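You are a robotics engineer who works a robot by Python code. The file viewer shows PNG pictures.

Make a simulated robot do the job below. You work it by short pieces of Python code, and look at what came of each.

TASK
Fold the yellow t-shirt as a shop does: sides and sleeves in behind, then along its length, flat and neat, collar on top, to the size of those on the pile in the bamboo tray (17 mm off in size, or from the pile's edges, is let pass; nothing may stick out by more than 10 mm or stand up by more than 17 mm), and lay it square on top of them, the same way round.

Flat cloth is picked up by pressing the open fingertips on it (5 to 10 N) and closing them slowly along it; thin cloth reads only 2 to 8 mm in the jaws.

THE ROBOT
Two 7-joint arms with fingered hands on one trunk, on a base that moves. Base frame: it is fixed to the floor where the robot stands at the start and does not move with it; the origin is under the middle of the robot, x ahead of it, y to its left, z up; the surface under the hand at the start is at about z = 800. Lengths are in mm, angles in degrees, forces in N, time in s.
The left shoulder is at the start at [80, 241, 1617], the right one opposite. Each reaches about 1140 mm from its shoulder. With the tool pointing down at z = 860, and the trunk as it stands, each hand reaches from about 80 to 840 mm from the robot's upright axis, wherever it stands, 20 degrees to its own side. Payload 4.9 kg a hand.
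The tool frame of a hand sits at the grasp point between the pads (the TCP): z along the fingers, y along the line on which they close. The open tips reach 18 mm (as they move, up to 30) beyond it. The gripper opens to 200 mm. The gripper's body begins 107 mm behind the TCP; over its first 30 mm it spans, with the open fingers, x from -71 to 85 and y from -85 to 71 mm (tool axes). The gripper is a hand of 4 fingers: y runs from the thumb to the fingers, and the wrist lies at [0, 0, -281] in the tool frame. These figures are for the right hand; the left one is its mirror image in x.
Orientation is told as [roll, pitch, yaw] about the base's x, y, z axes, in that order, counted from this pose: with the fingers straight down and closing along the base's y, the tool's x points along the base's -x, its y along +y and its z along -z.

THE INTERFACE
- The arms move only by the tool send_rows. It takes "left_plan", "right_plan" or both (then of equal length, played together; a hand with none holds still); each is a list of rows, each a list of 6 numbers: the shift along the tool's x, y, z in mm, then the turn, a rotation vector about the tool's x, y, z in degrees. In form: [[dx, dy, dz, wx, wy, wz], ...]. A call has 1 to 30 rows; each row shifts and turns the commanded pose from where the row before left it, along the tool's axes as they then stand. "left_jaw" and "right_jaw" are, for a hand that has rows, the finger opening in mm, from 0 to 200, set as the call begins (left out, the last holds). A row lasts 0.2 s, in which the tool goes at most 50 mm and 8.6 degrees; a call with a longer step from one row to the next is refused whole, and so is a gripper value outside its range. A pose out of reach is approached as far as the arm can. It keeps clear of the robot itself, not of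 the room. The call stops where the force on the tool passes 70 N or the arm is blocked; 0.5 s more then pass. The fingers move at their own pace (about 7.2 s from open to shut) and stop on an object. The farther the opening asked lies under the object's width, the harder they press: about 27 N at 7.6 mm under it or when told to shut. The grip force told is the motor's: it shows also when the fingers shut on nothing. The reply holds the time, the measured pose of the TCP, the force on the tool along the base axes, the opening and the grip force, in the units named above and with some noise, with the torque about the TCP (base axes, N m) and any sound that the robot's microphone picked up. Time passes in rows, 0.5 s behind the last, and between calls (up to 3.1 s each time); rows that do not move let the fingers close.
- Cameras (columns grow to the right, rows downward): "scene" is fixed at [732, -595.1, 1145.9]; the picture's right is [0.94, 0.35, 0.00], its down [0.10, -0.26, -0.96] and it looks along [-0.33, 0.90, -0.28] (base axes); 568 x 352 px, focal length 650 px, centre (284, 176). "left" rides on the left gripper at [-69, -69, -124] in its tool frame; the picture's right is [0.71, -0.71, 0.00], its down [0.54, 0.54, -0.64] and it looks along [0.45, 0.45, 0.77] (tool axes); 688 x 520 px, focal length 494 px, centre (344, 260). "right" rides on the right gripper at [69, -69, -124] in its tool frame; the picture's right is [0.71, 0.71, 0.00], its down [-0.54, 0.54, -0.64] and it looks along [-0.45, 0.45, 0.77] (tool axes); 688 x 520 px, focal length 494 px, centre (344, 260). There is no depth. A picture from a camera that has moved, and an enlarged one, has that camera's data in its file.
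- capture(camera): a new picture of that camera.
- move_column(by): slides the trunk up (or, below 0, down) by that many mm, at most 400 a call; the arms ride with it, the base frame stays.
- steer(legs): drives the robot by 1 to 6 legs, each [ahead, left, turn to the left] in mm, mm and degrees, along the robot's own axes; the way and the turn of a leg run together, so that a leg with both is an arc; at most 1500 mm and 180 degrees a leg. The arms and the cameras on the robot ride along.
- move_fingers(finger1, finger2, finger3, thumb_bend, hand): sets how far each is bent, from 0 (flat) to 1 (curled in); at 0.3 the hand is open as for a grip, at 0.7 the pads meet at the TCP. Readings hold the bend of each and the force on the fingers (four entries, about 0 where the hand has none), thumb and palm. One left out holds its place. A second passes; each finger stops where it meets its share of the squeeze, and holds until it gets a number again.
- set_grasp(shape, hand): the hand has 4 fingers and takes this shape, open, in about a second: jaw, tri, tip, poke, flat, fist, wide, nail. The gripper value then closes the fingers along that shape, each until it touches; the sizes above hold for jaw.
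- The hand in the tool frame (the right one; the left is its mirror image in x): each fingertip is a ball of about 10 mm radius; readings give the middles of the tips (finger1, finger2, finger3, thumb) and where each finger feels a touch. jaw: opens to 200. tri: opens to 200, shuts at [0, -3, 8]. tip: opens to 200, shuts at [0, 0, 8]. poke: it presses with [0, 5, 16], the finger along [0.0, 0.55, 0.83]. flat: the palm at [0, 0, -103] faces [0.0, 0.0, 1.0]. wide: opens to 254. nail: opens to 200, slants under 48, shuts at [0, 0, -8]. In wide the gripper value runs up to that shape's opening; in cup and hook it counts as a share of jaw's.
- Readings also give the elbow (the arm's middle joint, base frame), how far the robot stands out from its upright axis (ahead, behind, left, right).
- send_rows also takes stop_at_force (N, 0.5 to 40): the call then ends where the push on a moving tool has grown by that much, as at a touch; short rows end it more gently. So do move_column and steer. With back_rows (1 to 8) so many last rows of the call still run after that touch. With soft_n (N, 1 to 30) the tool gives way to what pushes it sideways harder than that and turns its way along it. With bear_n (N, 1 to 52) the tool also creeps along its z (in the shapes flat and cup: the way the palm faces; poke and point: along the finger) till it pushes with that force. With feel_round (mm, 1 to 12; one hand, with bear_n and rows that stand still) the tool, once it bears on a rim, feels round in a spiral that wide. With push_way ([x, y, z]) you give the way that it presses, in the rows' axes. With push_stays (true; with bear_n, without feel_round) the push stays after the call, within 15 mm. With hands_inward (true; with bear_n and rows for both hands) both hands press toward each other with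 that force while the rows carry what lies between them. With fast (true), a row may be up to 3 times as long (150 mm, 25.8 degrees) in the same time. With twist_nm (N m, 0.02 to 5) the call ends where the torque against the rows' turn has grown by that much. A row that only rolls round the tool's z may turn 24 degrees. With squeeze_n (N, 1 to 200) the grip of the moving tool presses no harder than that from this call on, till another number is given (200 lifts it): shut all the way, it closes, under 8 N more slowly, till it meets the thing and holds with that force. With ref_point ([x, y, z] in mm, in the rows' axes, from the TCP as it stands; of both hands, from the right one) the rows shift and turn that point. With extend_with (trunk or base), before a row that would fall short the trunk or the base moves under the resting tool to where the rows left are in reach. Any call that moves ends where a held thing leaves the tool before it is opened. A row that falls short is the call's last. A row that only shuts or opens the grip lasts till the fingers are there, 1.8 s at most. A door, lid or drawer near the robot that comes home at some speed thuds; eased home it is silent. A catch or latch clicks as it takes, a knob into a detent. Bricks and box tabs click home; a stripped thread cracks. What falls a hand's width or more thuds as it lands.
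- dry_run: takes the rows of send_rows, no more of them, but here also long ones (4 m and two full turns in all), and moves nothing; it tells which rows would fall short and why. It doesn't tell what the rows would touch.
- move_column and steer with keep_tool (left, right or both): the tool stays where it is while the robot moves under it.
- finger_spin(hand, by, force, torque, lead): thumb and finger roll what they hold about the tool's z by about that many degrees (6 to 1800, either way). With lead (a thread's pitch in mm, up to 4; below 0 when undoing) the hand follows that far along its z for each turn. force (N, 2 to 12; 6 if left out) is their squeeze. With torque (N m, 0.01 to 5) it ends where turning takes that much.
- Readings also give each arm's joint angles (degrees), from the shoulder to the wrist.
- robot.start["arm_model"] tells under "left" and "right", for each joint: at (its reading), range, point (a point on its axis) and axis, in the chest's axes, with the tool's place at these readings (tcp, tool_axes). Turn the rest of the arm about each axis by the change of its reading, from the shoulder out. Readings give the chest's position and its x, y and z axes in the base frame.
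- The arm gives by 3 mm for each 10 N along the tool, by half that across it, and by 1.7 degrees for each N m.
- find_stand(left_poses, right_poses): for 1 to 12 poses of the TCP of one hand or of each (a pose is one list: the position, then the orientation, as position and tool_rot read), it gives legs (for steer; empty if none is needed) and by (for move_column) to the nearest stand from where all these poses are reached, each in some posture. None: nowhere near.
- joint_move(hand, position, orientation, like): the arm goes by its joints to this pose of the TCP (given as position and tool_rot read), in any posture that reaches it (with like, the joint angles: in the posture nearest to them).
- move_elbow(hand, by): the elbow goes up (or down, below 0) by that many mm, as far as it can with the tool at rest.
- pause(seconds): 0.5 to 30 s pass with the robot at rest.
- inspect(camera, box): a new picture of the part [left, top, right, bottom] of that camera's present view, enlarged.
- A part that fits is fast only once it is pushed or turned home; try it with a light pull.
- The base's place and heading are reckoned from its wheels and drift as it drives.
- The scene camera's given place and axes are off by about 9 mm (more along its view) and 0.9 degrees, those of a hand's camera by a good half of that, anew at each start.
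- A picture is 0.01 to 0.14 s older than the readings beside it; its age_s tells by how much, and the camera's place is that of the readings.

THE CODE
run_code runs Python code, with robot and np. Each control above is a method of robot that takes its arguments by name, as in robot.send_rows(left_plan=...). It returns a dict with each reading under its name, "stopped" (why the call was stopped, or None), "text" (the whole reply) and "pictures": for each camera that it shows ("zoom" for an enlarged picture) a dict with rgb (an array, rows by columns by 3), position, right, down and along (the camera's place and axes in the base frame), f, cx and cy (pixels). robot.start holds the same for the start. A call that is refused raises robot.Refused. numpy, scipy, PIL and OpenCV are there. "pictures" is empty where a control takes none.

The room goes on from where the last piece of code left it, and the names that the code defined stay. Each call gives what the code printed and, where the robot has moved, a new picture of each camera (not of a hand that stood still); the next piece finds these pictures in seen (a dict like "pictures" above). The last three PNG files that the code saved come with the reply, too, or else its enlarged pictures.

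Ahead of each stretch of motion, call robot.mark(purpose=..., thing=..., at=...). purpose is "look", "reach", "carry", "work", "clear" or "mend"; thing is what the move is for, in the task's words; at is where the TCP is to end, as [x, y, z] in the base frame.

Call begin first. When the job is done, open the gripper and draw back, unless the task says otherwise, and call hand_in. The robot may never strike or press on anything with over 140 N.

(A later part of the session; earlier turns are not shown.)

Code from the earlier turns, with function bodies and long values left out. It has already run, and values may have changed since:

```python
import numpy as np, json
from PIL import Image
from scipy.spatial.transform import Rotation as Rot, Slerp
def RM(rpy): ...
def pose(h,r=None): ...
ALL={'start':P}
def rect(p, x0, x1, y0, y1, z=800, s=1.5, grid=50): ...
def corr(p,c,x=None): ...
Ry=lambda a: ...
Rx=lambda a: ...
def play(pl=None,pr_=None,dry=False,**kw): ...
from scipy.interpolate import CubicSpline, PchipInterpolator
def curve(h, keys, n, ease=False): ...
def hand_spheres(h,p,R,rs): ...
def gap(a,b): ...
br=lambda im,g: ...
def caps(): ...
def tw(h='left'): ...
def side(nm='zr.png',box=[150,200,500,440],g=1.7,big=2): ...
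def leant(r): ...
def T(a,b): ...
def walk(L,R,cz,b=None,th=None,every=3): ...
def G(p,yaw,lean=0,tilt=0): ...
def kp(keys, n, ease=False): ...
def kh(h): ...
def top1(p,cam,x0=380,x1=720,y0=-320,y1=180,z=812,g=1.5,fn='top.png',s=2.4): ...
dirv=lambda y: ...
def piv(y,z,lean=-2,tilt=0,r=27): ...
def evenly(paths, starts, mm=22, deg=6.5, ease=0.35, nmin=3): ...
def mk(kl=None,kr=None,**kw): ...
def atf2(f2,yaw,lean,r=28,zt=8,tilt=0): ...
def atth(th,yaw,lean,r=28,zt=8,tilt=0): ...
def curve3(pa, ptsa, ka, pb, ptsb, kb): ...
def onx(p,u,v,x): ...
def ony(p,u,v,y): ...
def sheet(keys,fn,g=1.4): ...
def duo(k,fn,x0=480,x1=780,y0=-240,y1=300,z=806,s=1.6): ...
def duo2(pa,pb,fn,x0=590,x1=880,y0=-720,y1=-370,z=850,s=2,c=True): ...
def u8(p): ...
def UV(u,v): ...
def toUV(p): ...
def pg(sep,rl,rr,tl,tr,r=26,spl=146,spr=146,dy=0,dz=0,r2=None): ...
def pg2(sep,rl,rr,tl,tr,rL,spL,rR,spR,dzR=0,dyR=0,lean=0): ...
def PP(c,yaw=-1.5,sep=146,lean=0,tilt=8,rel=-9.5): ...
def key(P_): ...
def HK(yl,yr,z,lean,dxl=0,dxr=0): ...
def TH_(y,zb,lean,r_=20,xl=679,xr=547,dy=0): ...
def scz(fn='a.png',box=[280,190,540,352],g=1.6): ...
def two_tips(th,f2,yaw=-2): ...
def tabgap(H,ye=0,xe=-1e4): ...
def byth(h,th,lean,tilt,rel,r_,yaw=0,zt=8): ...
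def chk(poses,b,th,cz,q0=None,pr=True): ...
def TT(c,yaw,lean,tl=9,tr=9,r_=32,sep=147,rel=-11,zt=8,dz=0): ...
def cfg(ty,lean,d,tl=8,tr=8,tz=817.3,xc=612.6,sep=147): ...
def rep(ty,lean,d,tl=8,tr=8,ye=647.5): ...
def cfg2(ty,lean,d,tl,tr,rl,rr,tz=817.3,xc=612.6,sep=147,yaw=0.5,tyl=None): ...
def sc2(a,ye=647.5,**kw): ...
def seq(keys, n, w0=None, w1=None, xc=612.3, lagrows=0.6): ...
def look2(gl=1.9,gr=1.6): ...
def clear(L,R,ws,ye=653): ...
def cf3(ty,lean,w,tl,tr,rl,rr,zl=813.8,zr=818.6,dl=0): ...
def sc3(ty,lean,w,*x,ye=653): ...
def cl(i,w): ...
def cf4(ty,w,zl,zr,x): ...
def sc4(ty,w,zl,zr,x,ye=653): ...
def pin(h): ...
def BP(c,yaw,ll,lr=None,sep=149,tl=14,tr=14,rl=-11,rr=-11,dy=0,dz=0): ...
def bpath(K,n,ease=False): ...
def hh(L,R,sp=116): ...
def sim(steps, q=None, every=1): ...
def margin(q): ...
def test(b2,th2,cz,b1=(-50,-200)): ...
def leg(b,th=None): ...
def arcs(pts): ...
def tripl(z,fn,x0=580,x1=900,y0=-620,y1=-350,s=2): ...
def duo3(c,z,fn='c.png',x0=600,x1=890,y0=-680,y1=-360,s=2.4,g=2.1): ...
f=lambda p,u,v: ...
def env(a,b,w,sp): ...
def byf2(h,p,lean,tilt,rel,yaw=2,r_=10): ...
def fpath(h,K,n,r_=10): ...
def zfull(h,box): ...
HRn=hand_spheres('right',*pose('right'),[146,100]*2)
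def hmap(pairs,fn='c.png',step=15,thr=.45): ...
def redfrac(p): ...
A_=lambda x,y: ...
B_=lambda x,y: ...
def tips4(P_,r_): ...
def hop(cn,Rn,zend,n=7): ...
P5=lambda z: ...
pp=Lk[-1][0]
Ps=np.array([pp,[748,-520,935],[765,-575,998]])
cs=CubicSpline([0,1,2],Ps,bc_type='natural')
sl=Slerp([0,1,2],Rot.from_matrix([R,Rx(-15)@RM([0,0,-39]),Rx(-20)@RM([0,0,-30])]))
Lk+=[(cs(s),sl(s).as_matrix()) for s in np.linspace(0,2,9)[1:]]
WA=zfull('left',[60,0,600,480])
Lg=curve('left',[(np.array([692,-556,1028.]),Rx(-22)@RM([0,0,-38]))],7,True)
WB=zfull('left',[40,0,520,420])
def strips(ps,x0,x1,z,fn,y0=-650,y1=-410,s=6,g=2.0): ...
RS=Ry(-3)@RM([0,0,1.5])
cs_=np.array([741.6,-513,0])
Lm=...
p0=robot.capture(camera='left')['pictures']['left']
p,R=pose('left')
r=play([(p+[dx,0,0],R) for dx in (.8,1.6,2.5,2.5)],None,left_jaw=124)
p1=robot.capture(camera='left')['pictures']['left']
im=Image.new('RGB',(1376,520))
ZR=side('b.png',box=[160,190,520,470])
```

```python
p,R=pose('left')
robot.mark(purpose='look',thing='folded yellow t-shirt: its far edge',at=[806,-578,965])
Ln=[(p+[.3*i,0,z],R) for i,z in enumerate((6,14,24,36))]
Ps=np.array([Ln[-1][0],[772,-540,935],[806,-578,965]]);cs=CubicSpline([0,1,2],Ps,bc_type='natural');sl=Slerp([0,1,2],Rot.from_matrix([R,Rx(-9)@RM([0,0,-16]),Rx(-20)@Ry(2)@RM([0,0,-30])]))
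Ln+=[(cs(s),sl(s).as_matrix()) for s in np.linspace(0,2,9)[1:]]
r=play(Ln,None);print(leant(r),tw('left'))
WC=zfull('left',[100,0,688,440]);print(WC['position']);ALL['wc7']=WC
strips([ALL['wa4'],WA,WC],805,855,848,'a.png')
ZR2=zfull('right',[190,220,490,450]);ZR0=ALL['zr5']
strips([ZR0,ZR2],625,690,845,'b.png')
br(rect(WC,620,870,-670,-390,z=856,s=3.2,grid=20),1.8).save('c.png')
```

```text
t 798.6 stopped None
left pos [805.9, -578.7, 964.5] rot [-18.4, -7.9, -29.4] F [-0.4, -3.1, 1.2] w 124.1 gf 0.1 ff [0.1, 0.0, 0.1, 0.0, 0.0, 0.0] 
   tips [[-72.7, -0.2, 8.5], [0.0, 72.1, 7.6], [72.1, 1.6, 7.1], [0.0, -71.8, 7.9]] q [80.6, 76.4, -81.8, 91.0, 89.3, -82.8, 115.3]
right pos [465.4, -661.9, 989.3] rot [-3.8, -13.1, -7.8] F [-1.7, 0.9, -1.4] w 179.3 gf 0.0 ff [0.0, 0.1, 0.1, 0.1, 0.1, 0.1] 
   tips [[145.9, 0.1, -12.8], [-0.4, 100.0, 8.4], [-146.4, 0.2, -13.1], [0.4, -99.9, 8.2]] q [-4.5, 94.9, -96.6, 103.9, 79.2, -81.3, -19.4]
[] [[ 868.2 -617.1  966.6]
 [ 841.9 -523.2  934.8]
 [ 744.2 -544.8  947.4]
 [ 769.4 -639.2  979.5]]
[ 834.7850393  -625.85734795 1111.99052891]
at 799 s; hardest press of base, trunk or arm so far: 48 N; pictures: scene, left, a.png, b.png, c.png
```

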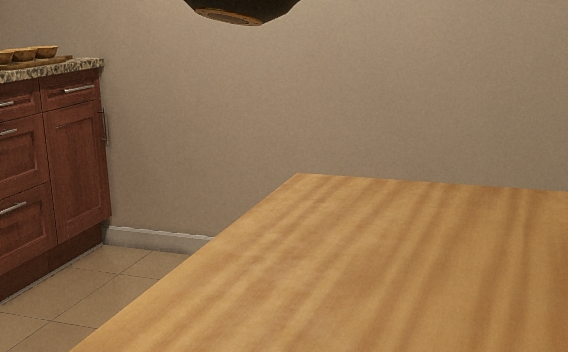

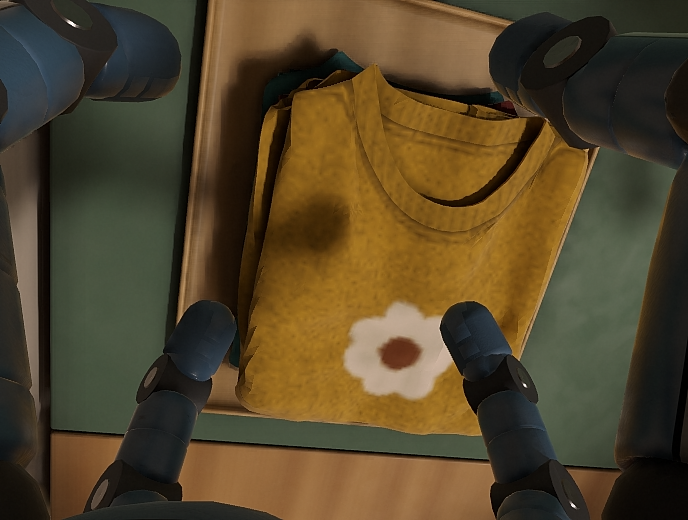

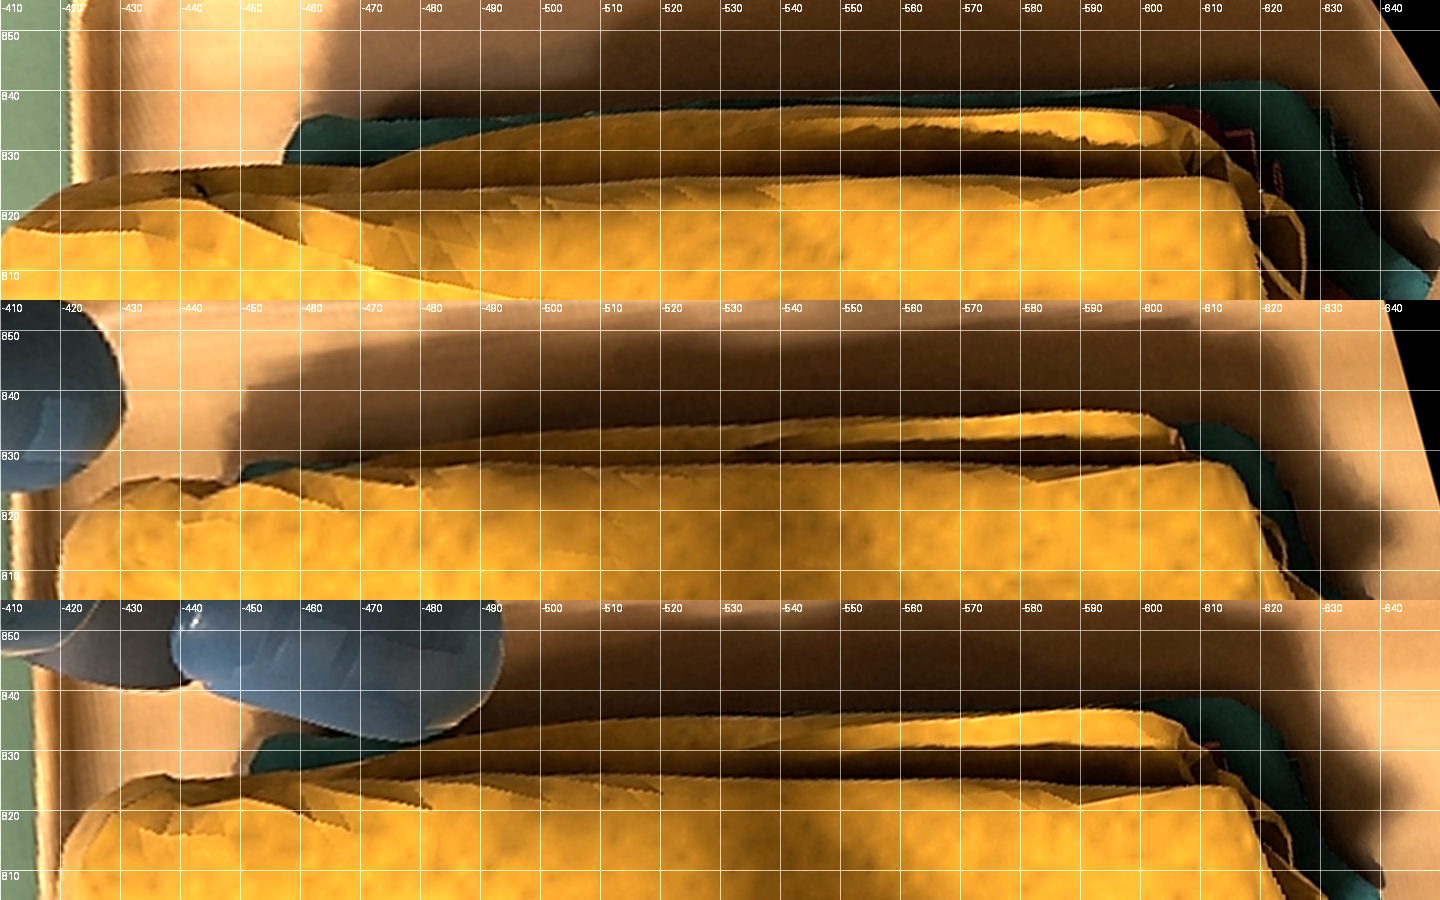

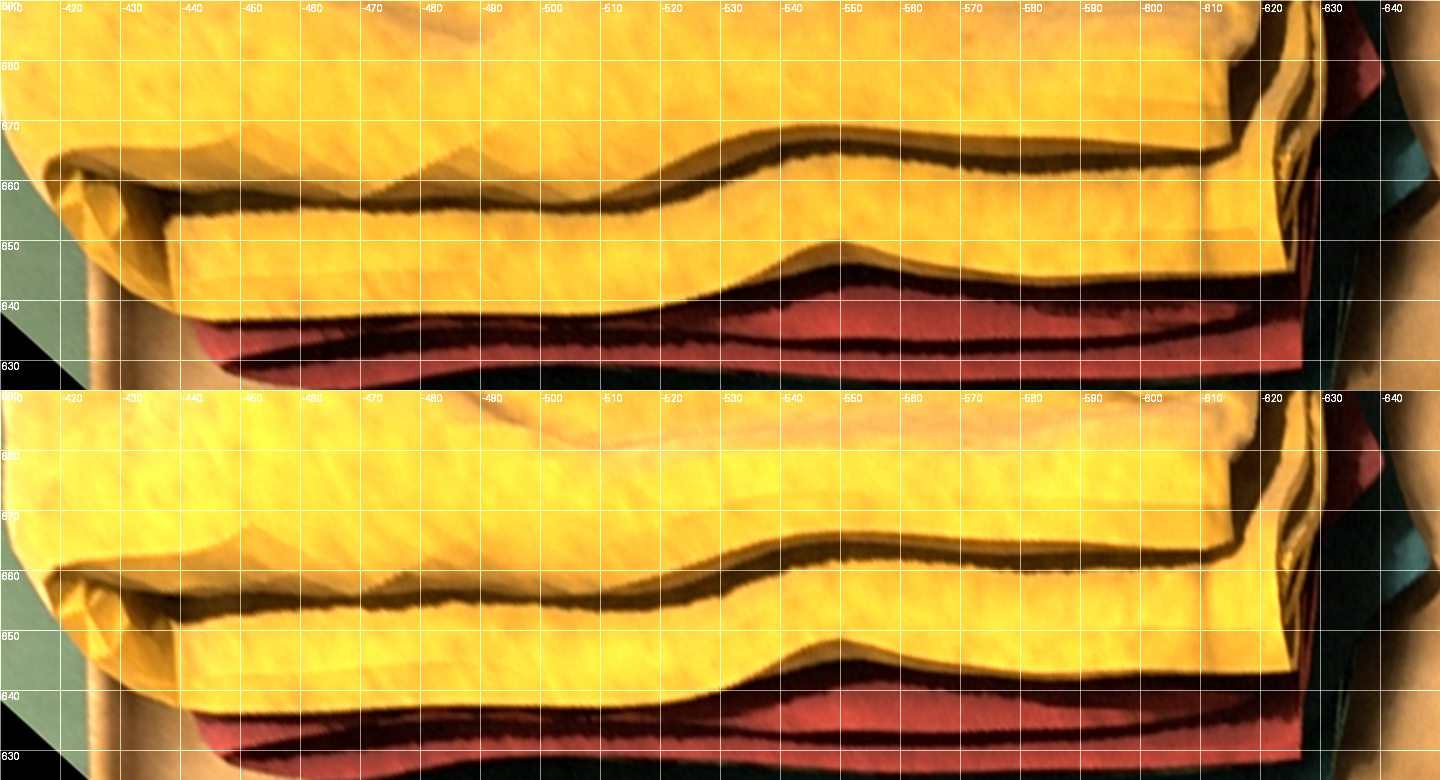

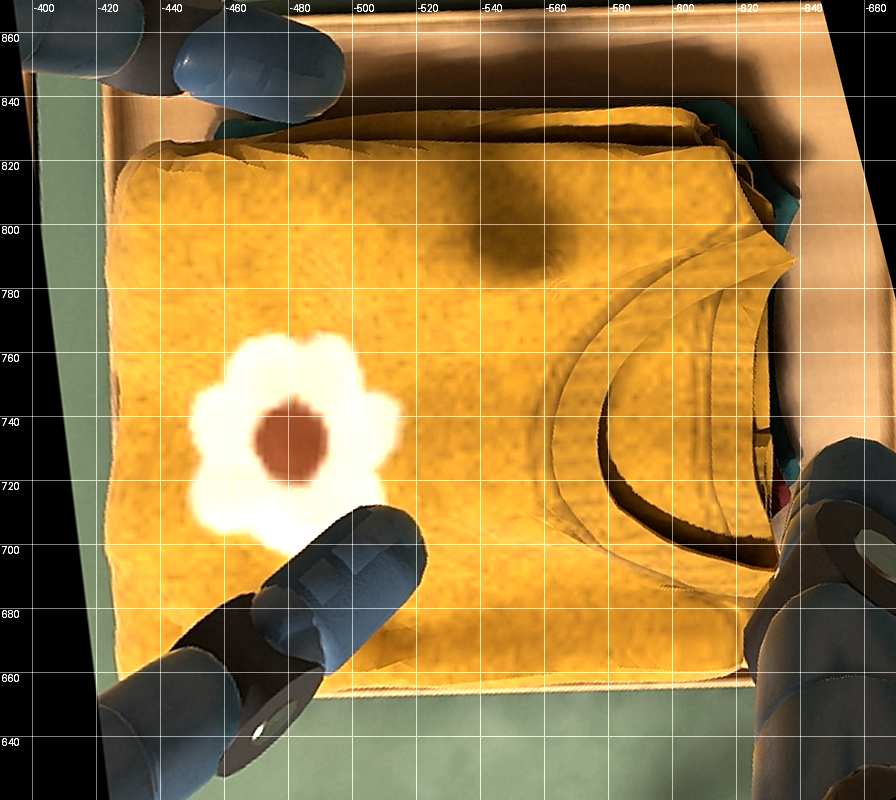

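```python
R6_=Ry(13)@RM([0,0,-44]);off=R6_@np.array([-55/2,55/2,8.]);P6=lambda x,z:(np.array([x,-560,z])-off,R6_);print(tips4(P6(801,851),55))
Lo=curve('left',[(np.array([782,-566,920.]),Rx(-7)@Ry(9)@RM([0,0,-39])),P6(801,882)],9,True)+[P6(801,z) for z in (874,866,859,854,851,851)]
robot.mark(purpose='mend',thing='yellow t-shirt: draw its upper half square over the lower',at=[772,-560,868])
r=play(Lo,None,left_jaw=90);print(tw('left'))
Z0=zfull('right',[190,220,490,450]);p0=corr(robot.capture(camera='left')['pictures']['left'],'left')
p,R=pose('left');r=play([(p+[dx,0,0],R) for dx in (1.5,3,4.5,6,7)],None);print(tw('left'),leant(r))
Z1=zfull('right',[190,220,490,450]);p1=corr(robot.capture(camera='left')['pictures']['left'],'left')
strips([ZR2,Z0,Z1],625,680,845,'b.png');strips([p0,p1],790,855,843,'a.png',g=2.6)
```

```text
[[ 802. -599.  851.]
 [ 800. -521.  851.]
 [ 725. -522.  869.]
 [ 726. -600.  868.]]
t 802.1 stopped None
left pos [765.5, -561.3, 867.8] rot [-9.0, 9.1, -44.5] F [-0.4, -0.3, 3.8] w 89.7 gf 0.1 ff [0.0, 0.1, 0.0, 0.0, 0.1, 0.1] 
   tips [[-53.2, 0.4, 8.2], [-0.7, 53.9, 8.3], [54.1, 0.0, 8.0], [0.1, -54.9, 7.7]] q [71.6, 76.6, -91.6, 82.4, 87.7, -93.1, 104.9]
right pos [465.2, -661.8, 989.3] rot [-3.8, -13.1, -7.8] F [-1.3, 1.0, -1.1] w 179.3 gf 0.1 ff [0.0, 0.0, 0.0, 0.0, 0.0, 0.0] 
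   tips [[145.9, 0.1, -12.8], [-0.4, 100.0, 8.4], [-146.4, 0.2, -13.1], [0.4, -99.9, 8.2]] q [-4.5, 94.9, -96.6, 103.8, 79.2, -81.3, -19.4]
[[ 801.4 -597.8  851.3]
 [ 800.5 -522.9  851.3]
 [ 725.6 -523.9  868.6]
 [ 726.7 -600.9  868.8]]
t 804.0 stopped None
left pos [771.6, -560.9, 867.9] rot [-9.0, 9.2, -44.4] F [-2.1, -1.2, 2.1] w 89.9 gf 0.1 ff [0.0, 0.0, 0.0, 0.0, 0.0, 0.0] 
   tips [[-54.4, -0.3, 8.6], [0.5, 55.4, 7.6], [54.1, 0.0, 8.0], [0.1, -54.9, 7.7]] q [71.2, 76.6, -91.3, 81.0, 87.7, -93.2, 104.1]
right pos [465.2, -661.8, 989.4] rot [-3.8, -13.1, -7.8] F [-1.3, 1.0, -1.0] w 179.3 gf 0.1 ff [0.1, 0.0, 0.0, 0.1, 0.0, 0.1] 
   tips [[145.9, 0.1, -12.8], [-0.4, 100.0, 8.4], [-146.4, 0.2, -13.1], [0.4, -99.9, 8.2]] q [-4.5, 94.9, -96.6, 103.8, 79.2, -81.3, -19.4]
[[ 807.9 -598.7  850.9]
 [ 806.9 -520.5  852. ]
 [ 731.7 -523.5  868.7]
 [ 732.9 -600.5  868.9]] []
at 804 s; hardest press of base, trunk or arm so far: 48 N; pictures: scene, left, b.png, a.png
```

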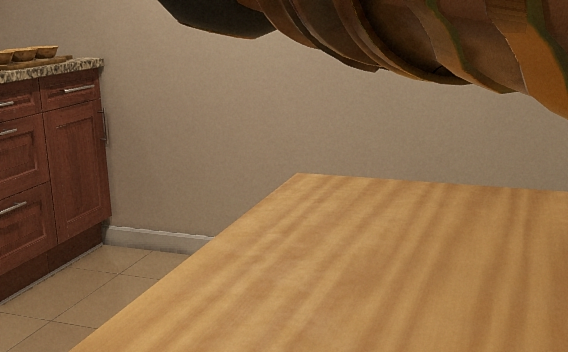

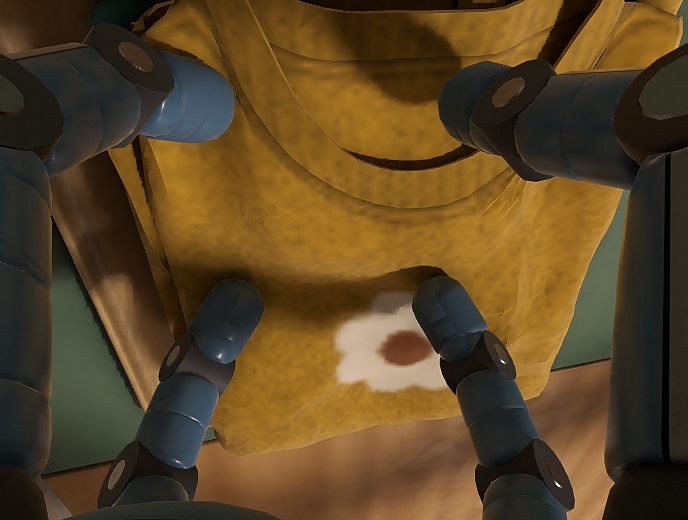

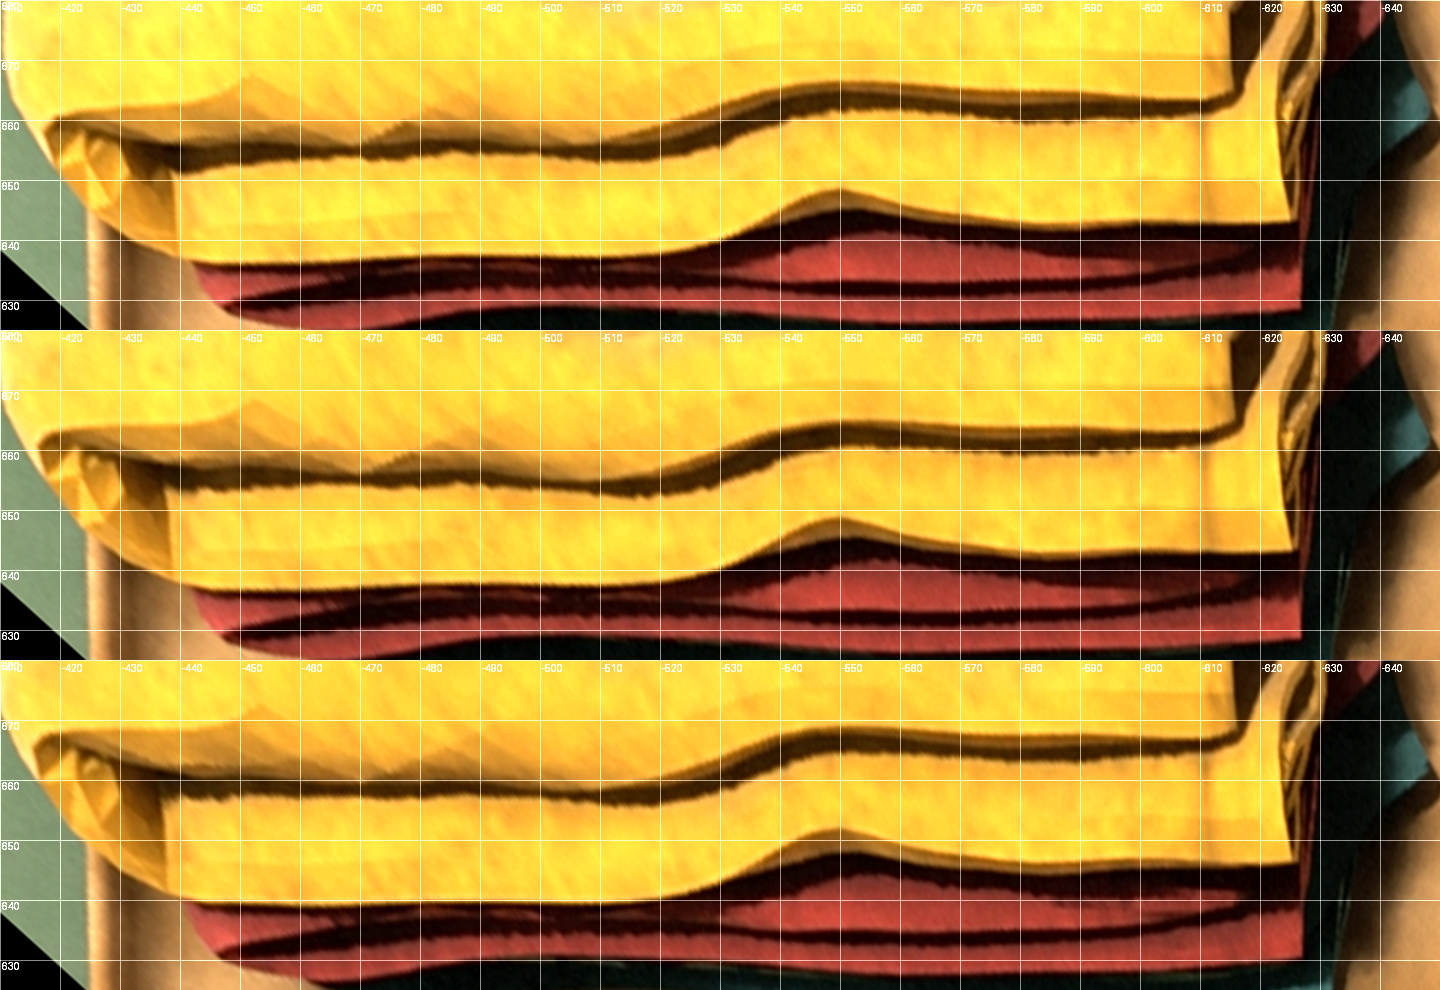

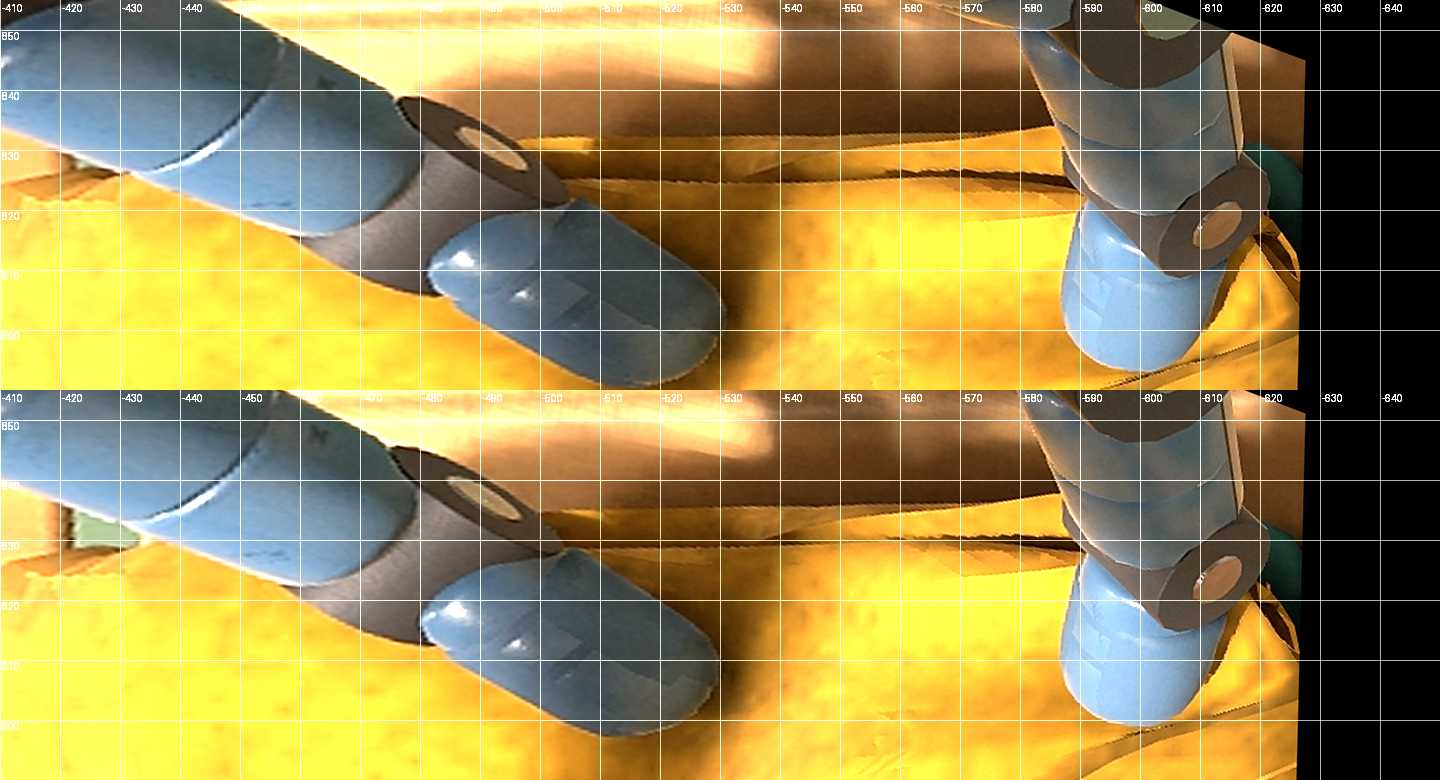

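```python
p,R=pose('left');r=play([(p+[dx,0,dz],R) for dx,dz in ((1,1.5),(2.3,2.5),(3.6,3),(5,3))],None);print(tw('left'),leant(r))
Z2=zfull('right',[190,220,490,450]);p2=corr(robot.capture(camera='left')['pictures']['left'],'left')
strips([Z0,Z1,Z2],625,680,845,'b.png');strips([p0,p1,p2],800,855,843,'a.png',g=2.6)
```

```text
t 805.1 stopped None
left pos [777.4, -560.8, 870.4] rot [-9.1, 9.2, -44.4] F [-2.0, 0.0, 1.9] w 89.9 gf 0.0 ff [0.0, 0.0, 0.0, 0.0, 0.0, 0.0] 
   tips [[-54.4, -0.3, 8.6], [0.2, 56.0, 8.4], [54.1, 0.0, 8.0], [0.1, -54.9, 7.7]] q [70.7, 76.8, -91.0, 79.9, 87.9, -93.5, 103.5]
right pos [465.3, -661.8, 989.4] rot [-3.8, -13.1, -7.8] F [-1.3, 1.0, -0.9] w 179.3 gf 0.0 ff [0.1, 0.1, 0.1, 0.0, 0.0, 0.0] 
   tips [[145.9, 0.1, -12.8], [-0.4, 100.0, 8.4], [-146.4, 0.2, -13.1], [0.4, -99.9, 8.2]] q [-4.5, 94.9, -96.6, 103.8, 79.2, -81.3, -19.4]
[[ 813.6 -598.6  853.4]
 [ 813.1 -520.2  853.5]
 [ 737.5 -523.5  871.3]
 [ 738.7 -600.5  871.5]] []
at 805 s; hardest press of base, trunk or arm so far: 48 N; pictures: scene, left, b.png, a.png
```

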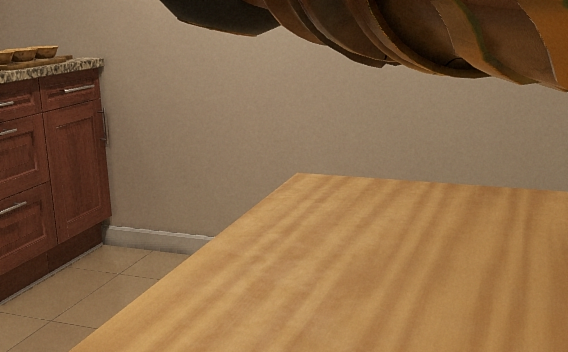

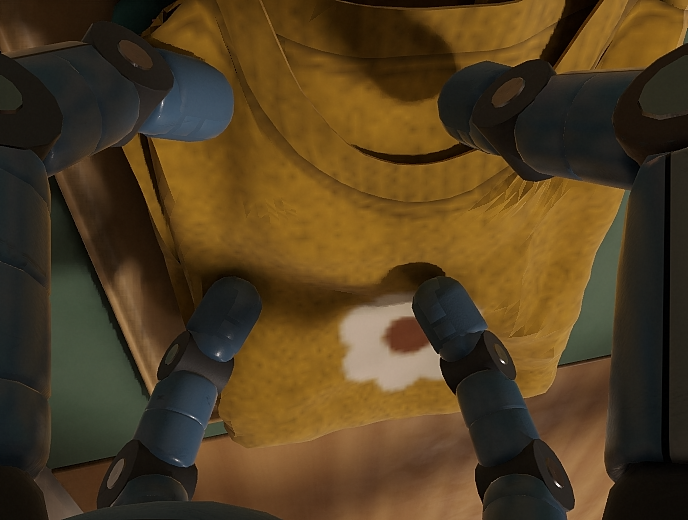

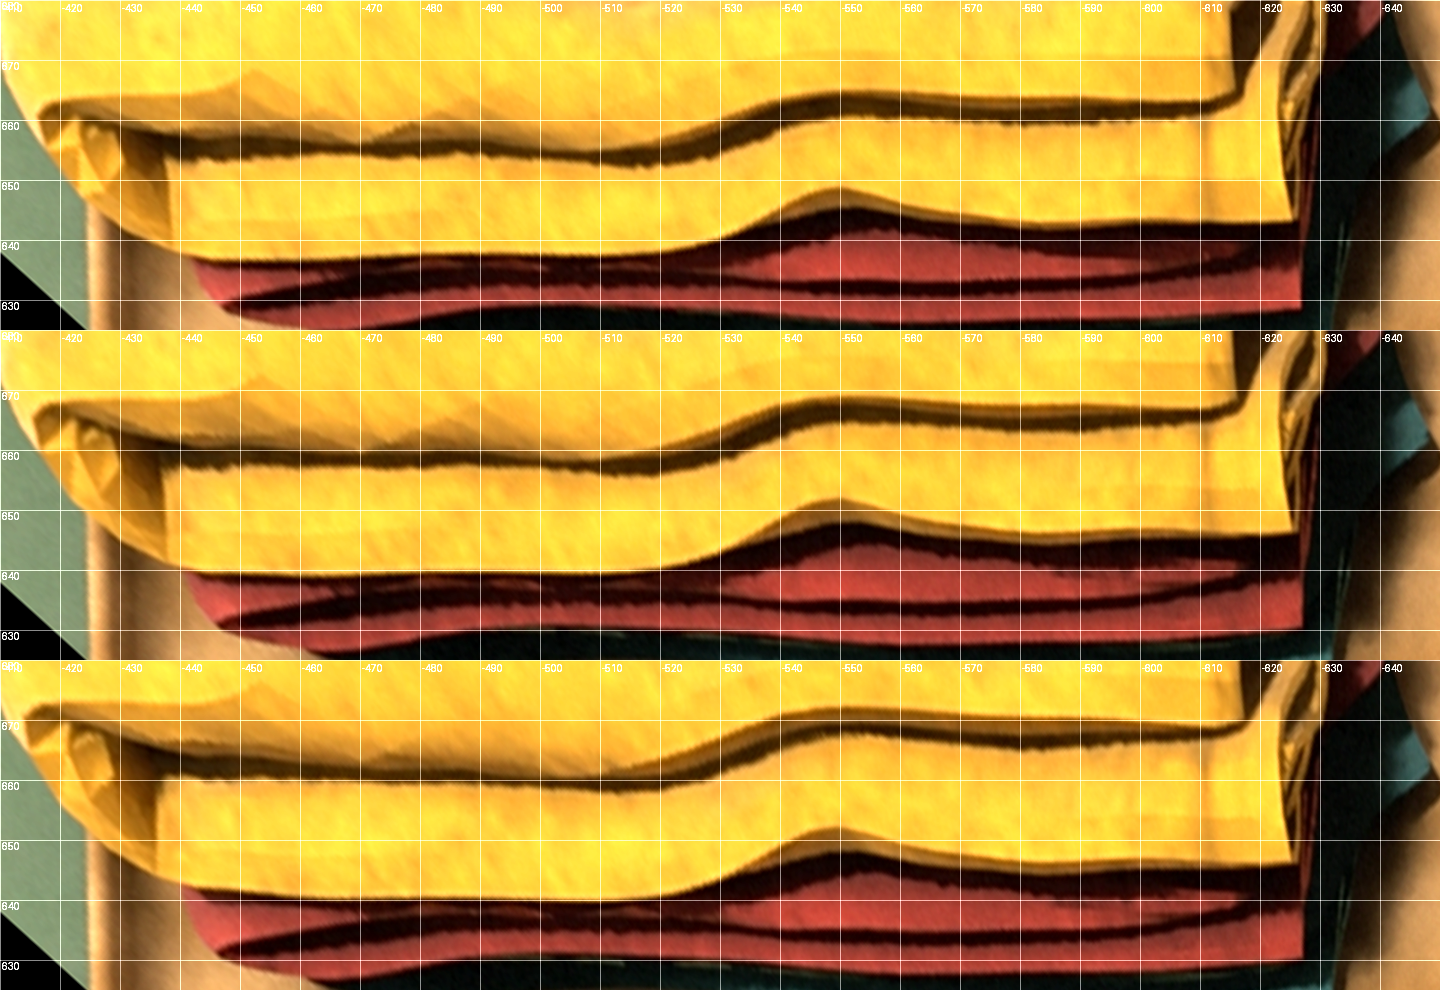

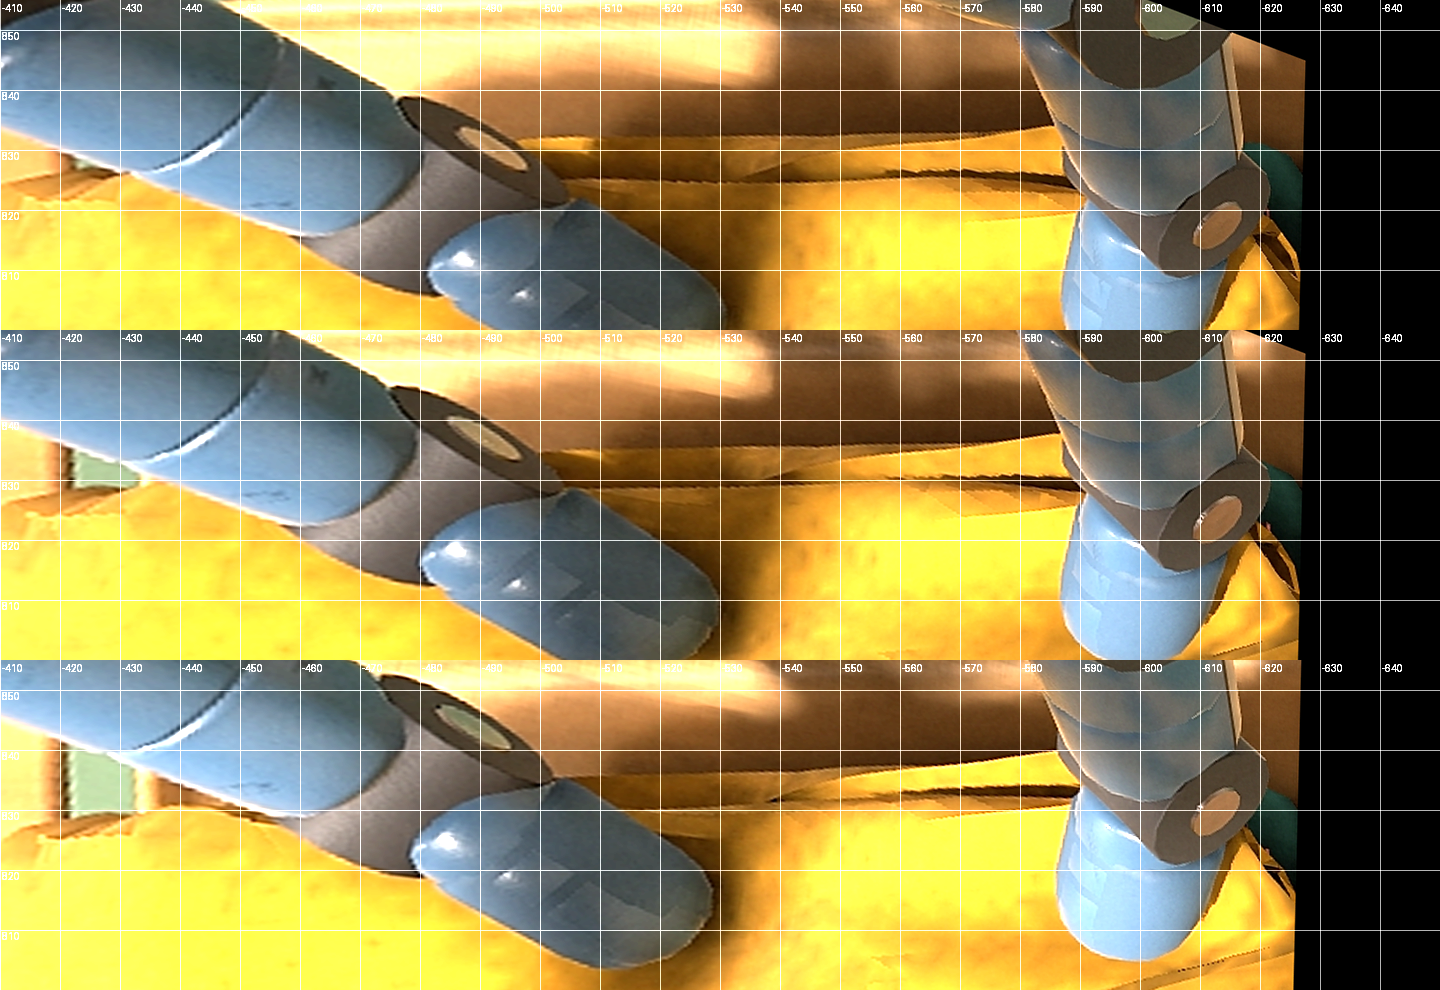

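```python
p,R=pose('left')
Ln=[(p+[dx,0,z],R) for dx,z in ((1.5,1),(2.8,3),(3.6,8),(4,18),(5,30))]
Ps=np.array([Ln[-1][0],[793,-568,932],[804,-578,965]]);cs=CubicSpline([0,1,2],Ps,bc_type='natural');sl=Slerp([0,1,2],Rot.from_matrix([R,Rx(-9)@Ry(8)@RM([0,0,-38]),Rx(-20)@Ry(2)@RM([0,0,-30])]))
Ln+=[(cs(s),sl(s).as_matrix()) for s in np.linspace(0,2,9)[1:]]
robot.mark(purpose='clear',thing='folded yellow t-shirt',at=[804,-578,965])
r=play(Ln[:5],None);r=play(Ln[5:],None,left_jaw=140);print(leant(r))
WD=zfull('left',[100,0,688,440]);print(WD['position']);ALL['wd7']=WD
strips([WC,WD],805,855,848,'a.png',g=2.2)
Z3=zfull('right',[190,220,490,450])
strips([ZR0,ZR2,Z3],625,680,845,'b.png')
br(rect(WD,620,870,-670,-390,z=856,s=3.2,grid=20),1.8).save('c.png')
```

```text
t 806.8 stopped None
left pos [782.0, -561.6, 899.9] rot [-9.1, 9.2, -44.5] F [-0.8, -0.8, -0.8] w 89.9 gf 0.1 ff [0.0, 0.1, 0.1, 0.1, 0.0, 0.0] 
   tips [[-54.4, -0.3, 8.6], [0.2, 56.0, 8.4], [54.1, 0.0, 8.0], [0.5, -53.3, 8.1]] q [70.5, 78.9, -89.7, 80.1, 89.7, -95.0, 103.7]
right pos [465.3, -661.9, 989.4] rot [-3.8, -13.1, -7.8] F [-1.2, 0.9, -1.1] w 179.3 gf 0.0 ff [0.0, 0.0, 0.1, 0.0, 0.0, 0.0] 
   tips [[145.9, 0.1, -12.8], [-0.4, 100.0, 8.4], [-146.4, 0.2, -13.1], [0.4, -99.9, 8.2]] q [-4.5, 94.9, -96.7, 103.8, 79.1, -81.2, -19.3]
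t 808.9 stopped None
left pos [804.2, -577.9, 964.7] rot [-18.1, -8.3, -29.0] F [-0.1, -1.0, -0.7] w 138.6 gf 0.1 ff [0.0, 0.1, 0.1, 0.1, 0.0, 0.0] 
   tips [[-79.2, -0.1, 7.6], [0.4, 78.8, 8.1], [78.7, 0.6, 7.7], [0.6, -79.4, 8.5]] q [81.0, 76.5, -82.1, 91.9, 88.8, -82.4, 116.2]
right pos [465.2, -661.8, 989.4] rot [-3.8, -13.1, -7.8] F [-1.6, 1.7, -0.8] w 179.3 gf 0.1 ff [0.0, 0.0, 0.0, 0.1, 0.1, 0.1] 
   tips [[145.9, 0.1, -12.8], [-0.4, 100.0, 8.4], [-146.4, 0.2, -13.1], [0.4, -99.9, 8.2]] q [-4.4, 94.9, -96.6, 103.8, 79.2, -81.2, -19.4]
[]
[ 832.27615543 -624.87340161 1112.57445291]
at 809 s; hardest press of base, trunk or arm so far: 48 N; pictures: scene, left, a.png, b.png, c.png
```

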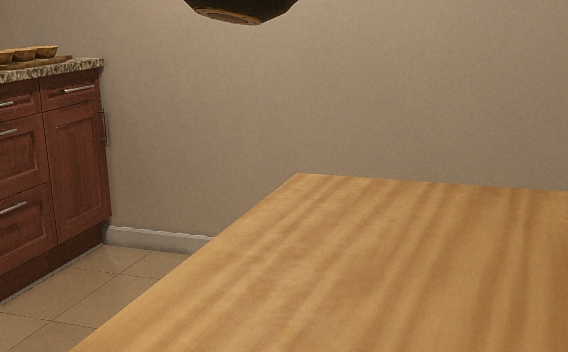

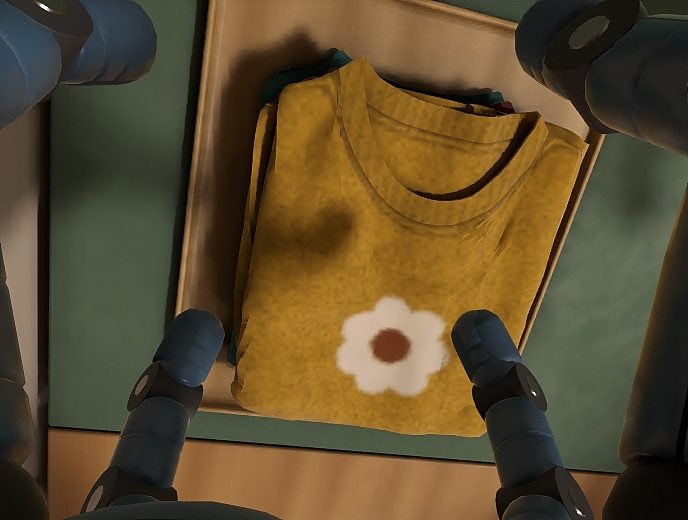

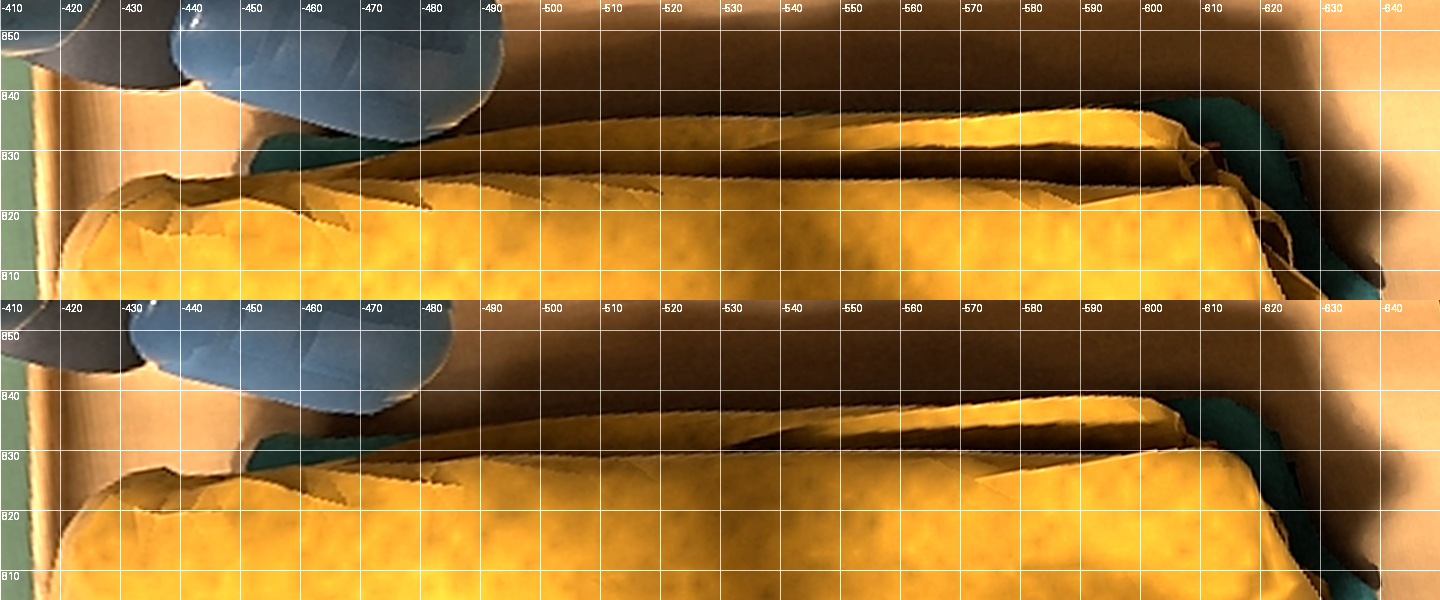

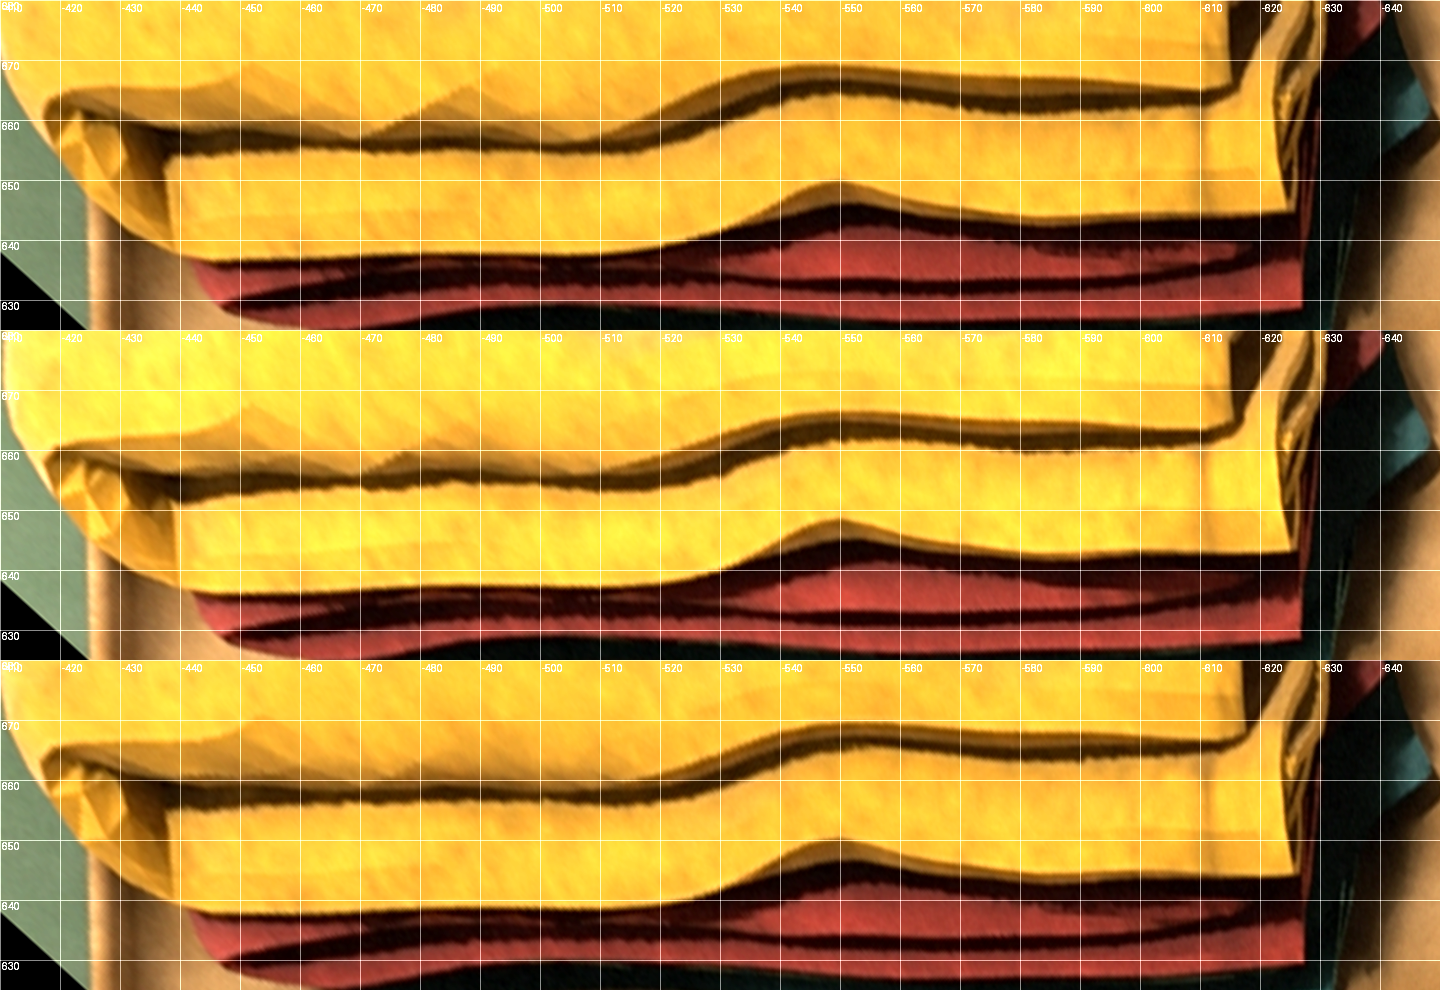

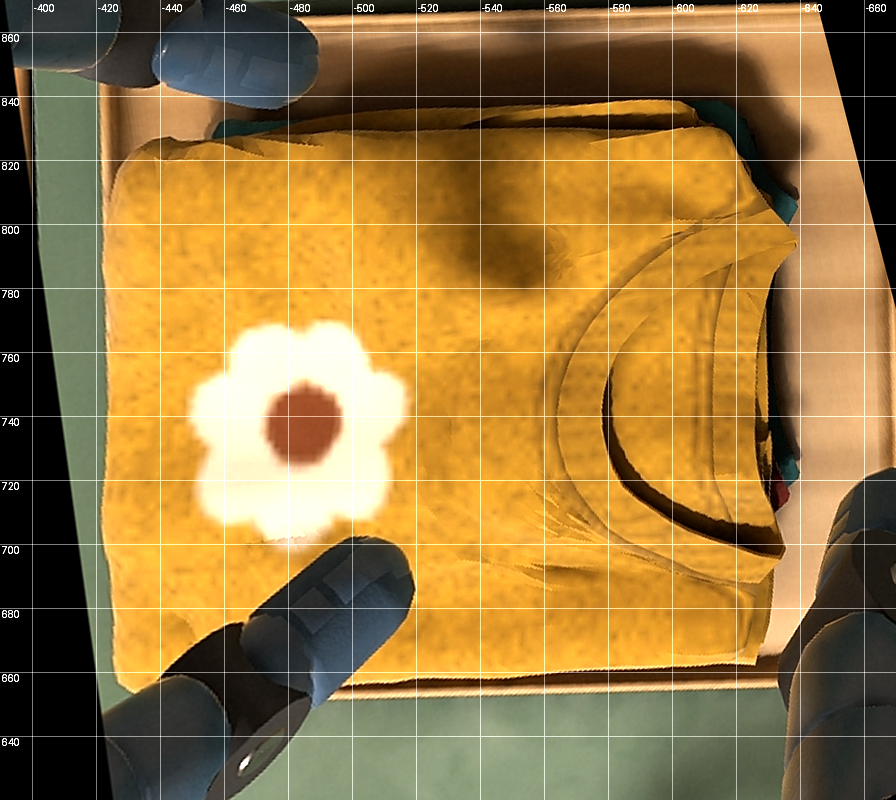

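```python
R7_=Ry(18)@RM([0,0,-47]);P7=lambda x,y,z:(np.array([x,y,z],float)-R7_@np.array([-79.5,0,8.]),R7_)
print(tips4(P7(853,-590,842),79.5),tips4(P7(842,-590,842),79.5))
Lp=curve('left',[P7(856,-591,890)],7,True)+[P7(*k) for k in ((856,-591,876),(855,-591,862),(854,-590,850),(852,-590,843),(849,-590,842),(846,-590,842),(843.5,-590,842),(842,-590,842),(842,-590,842),(842,-590,842))]
print(round(max((lambda H:(H[:,0]+H[:,3]).max())(hand_spheres('left',*l,[80]*4)) for l in Lp)));walk(Lp,None,1283,every=8)
robot.mark(purpose='mend',thing='yellow t-shirt: tuck its far hem corner in',at=[793,-532,868])
r=play(Lp,None);print(tw('left'),leant(r))
p3=corr(robot.capture(camera='left')['pictures']['left'],'left');Z4=zfull('right',[190,220,490,450])
strips([p3],800,860,845,'a.png',g=2.4);strips([Z3,Z4],625,680,845,'b.png')
```

```text
[[ 853. -590.  842.]
 [ 857. -478.  841.]
 [ 750. -474.  876.]
 [ 746. -586.  877.]] [[ 842. -590.  842.]
 [ 846. -478.  841.]
 [ 739. -474.  876.]
 [ 735. -586.  877.]]
932
0 l e0 elb[553, -174, 1187] q[79, 77, -83, 88, 90, -84, 113] 
8 l e0 elb[585, -257, 1193] q[68, 78, -90, 67, 92, -98, 91] 
16 l e0 elb[580, -249, 1180] q[69, 77, -91, 70, 91, -97, 92] 
t 812.3 stopped None
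left pos [792.8, -532.0, 865.8] rot [-13.7, 12.3, -48.5] F [-0.4, -0.2, 0.9] w 138.6 gf 0.0 ff [0.2, 0.0, 0.0, 0.1, 0.0, 0.1] 
   tips [[-79.2, -0.1, 7.6], [0.4, 78.8, 8.1], [78.7, 0.6, 7.7], [0.6, -79.4, 8.5]] q [69.7, 76.5, -90.3, 71.5, 91.2, -97.0, 93.0]
right pos [465.3, -661.8, 989.3] rot [-3.8, -13.1, -7.8] F [-1.9, 1.5, -0.6] w 179.3 gf 0.0 ff [0.0, 0.0, 0.0, 0.0, 0.1, 0.0] 
   tips [[145.9, 0.1, -12.8], [-0.4, 100.0, 8.4], [-146.4, 0.2, -13.1], [0.4, -99.9, 8.2]] q [-4.5, 94.9, -96.6, 103.9, 79.2, -81.3, -19.3]
[[ 841.6 -590.   841.7]
 [ 844.7 -478.   840. ]
 [ 739.8 -474.   875.1]
 [ 734.6 -585.7  876.2]] []
at 813 s; hardest press of base, trunk or arm so far: 48 N; pictures: scene, left, a.png, b.png
```

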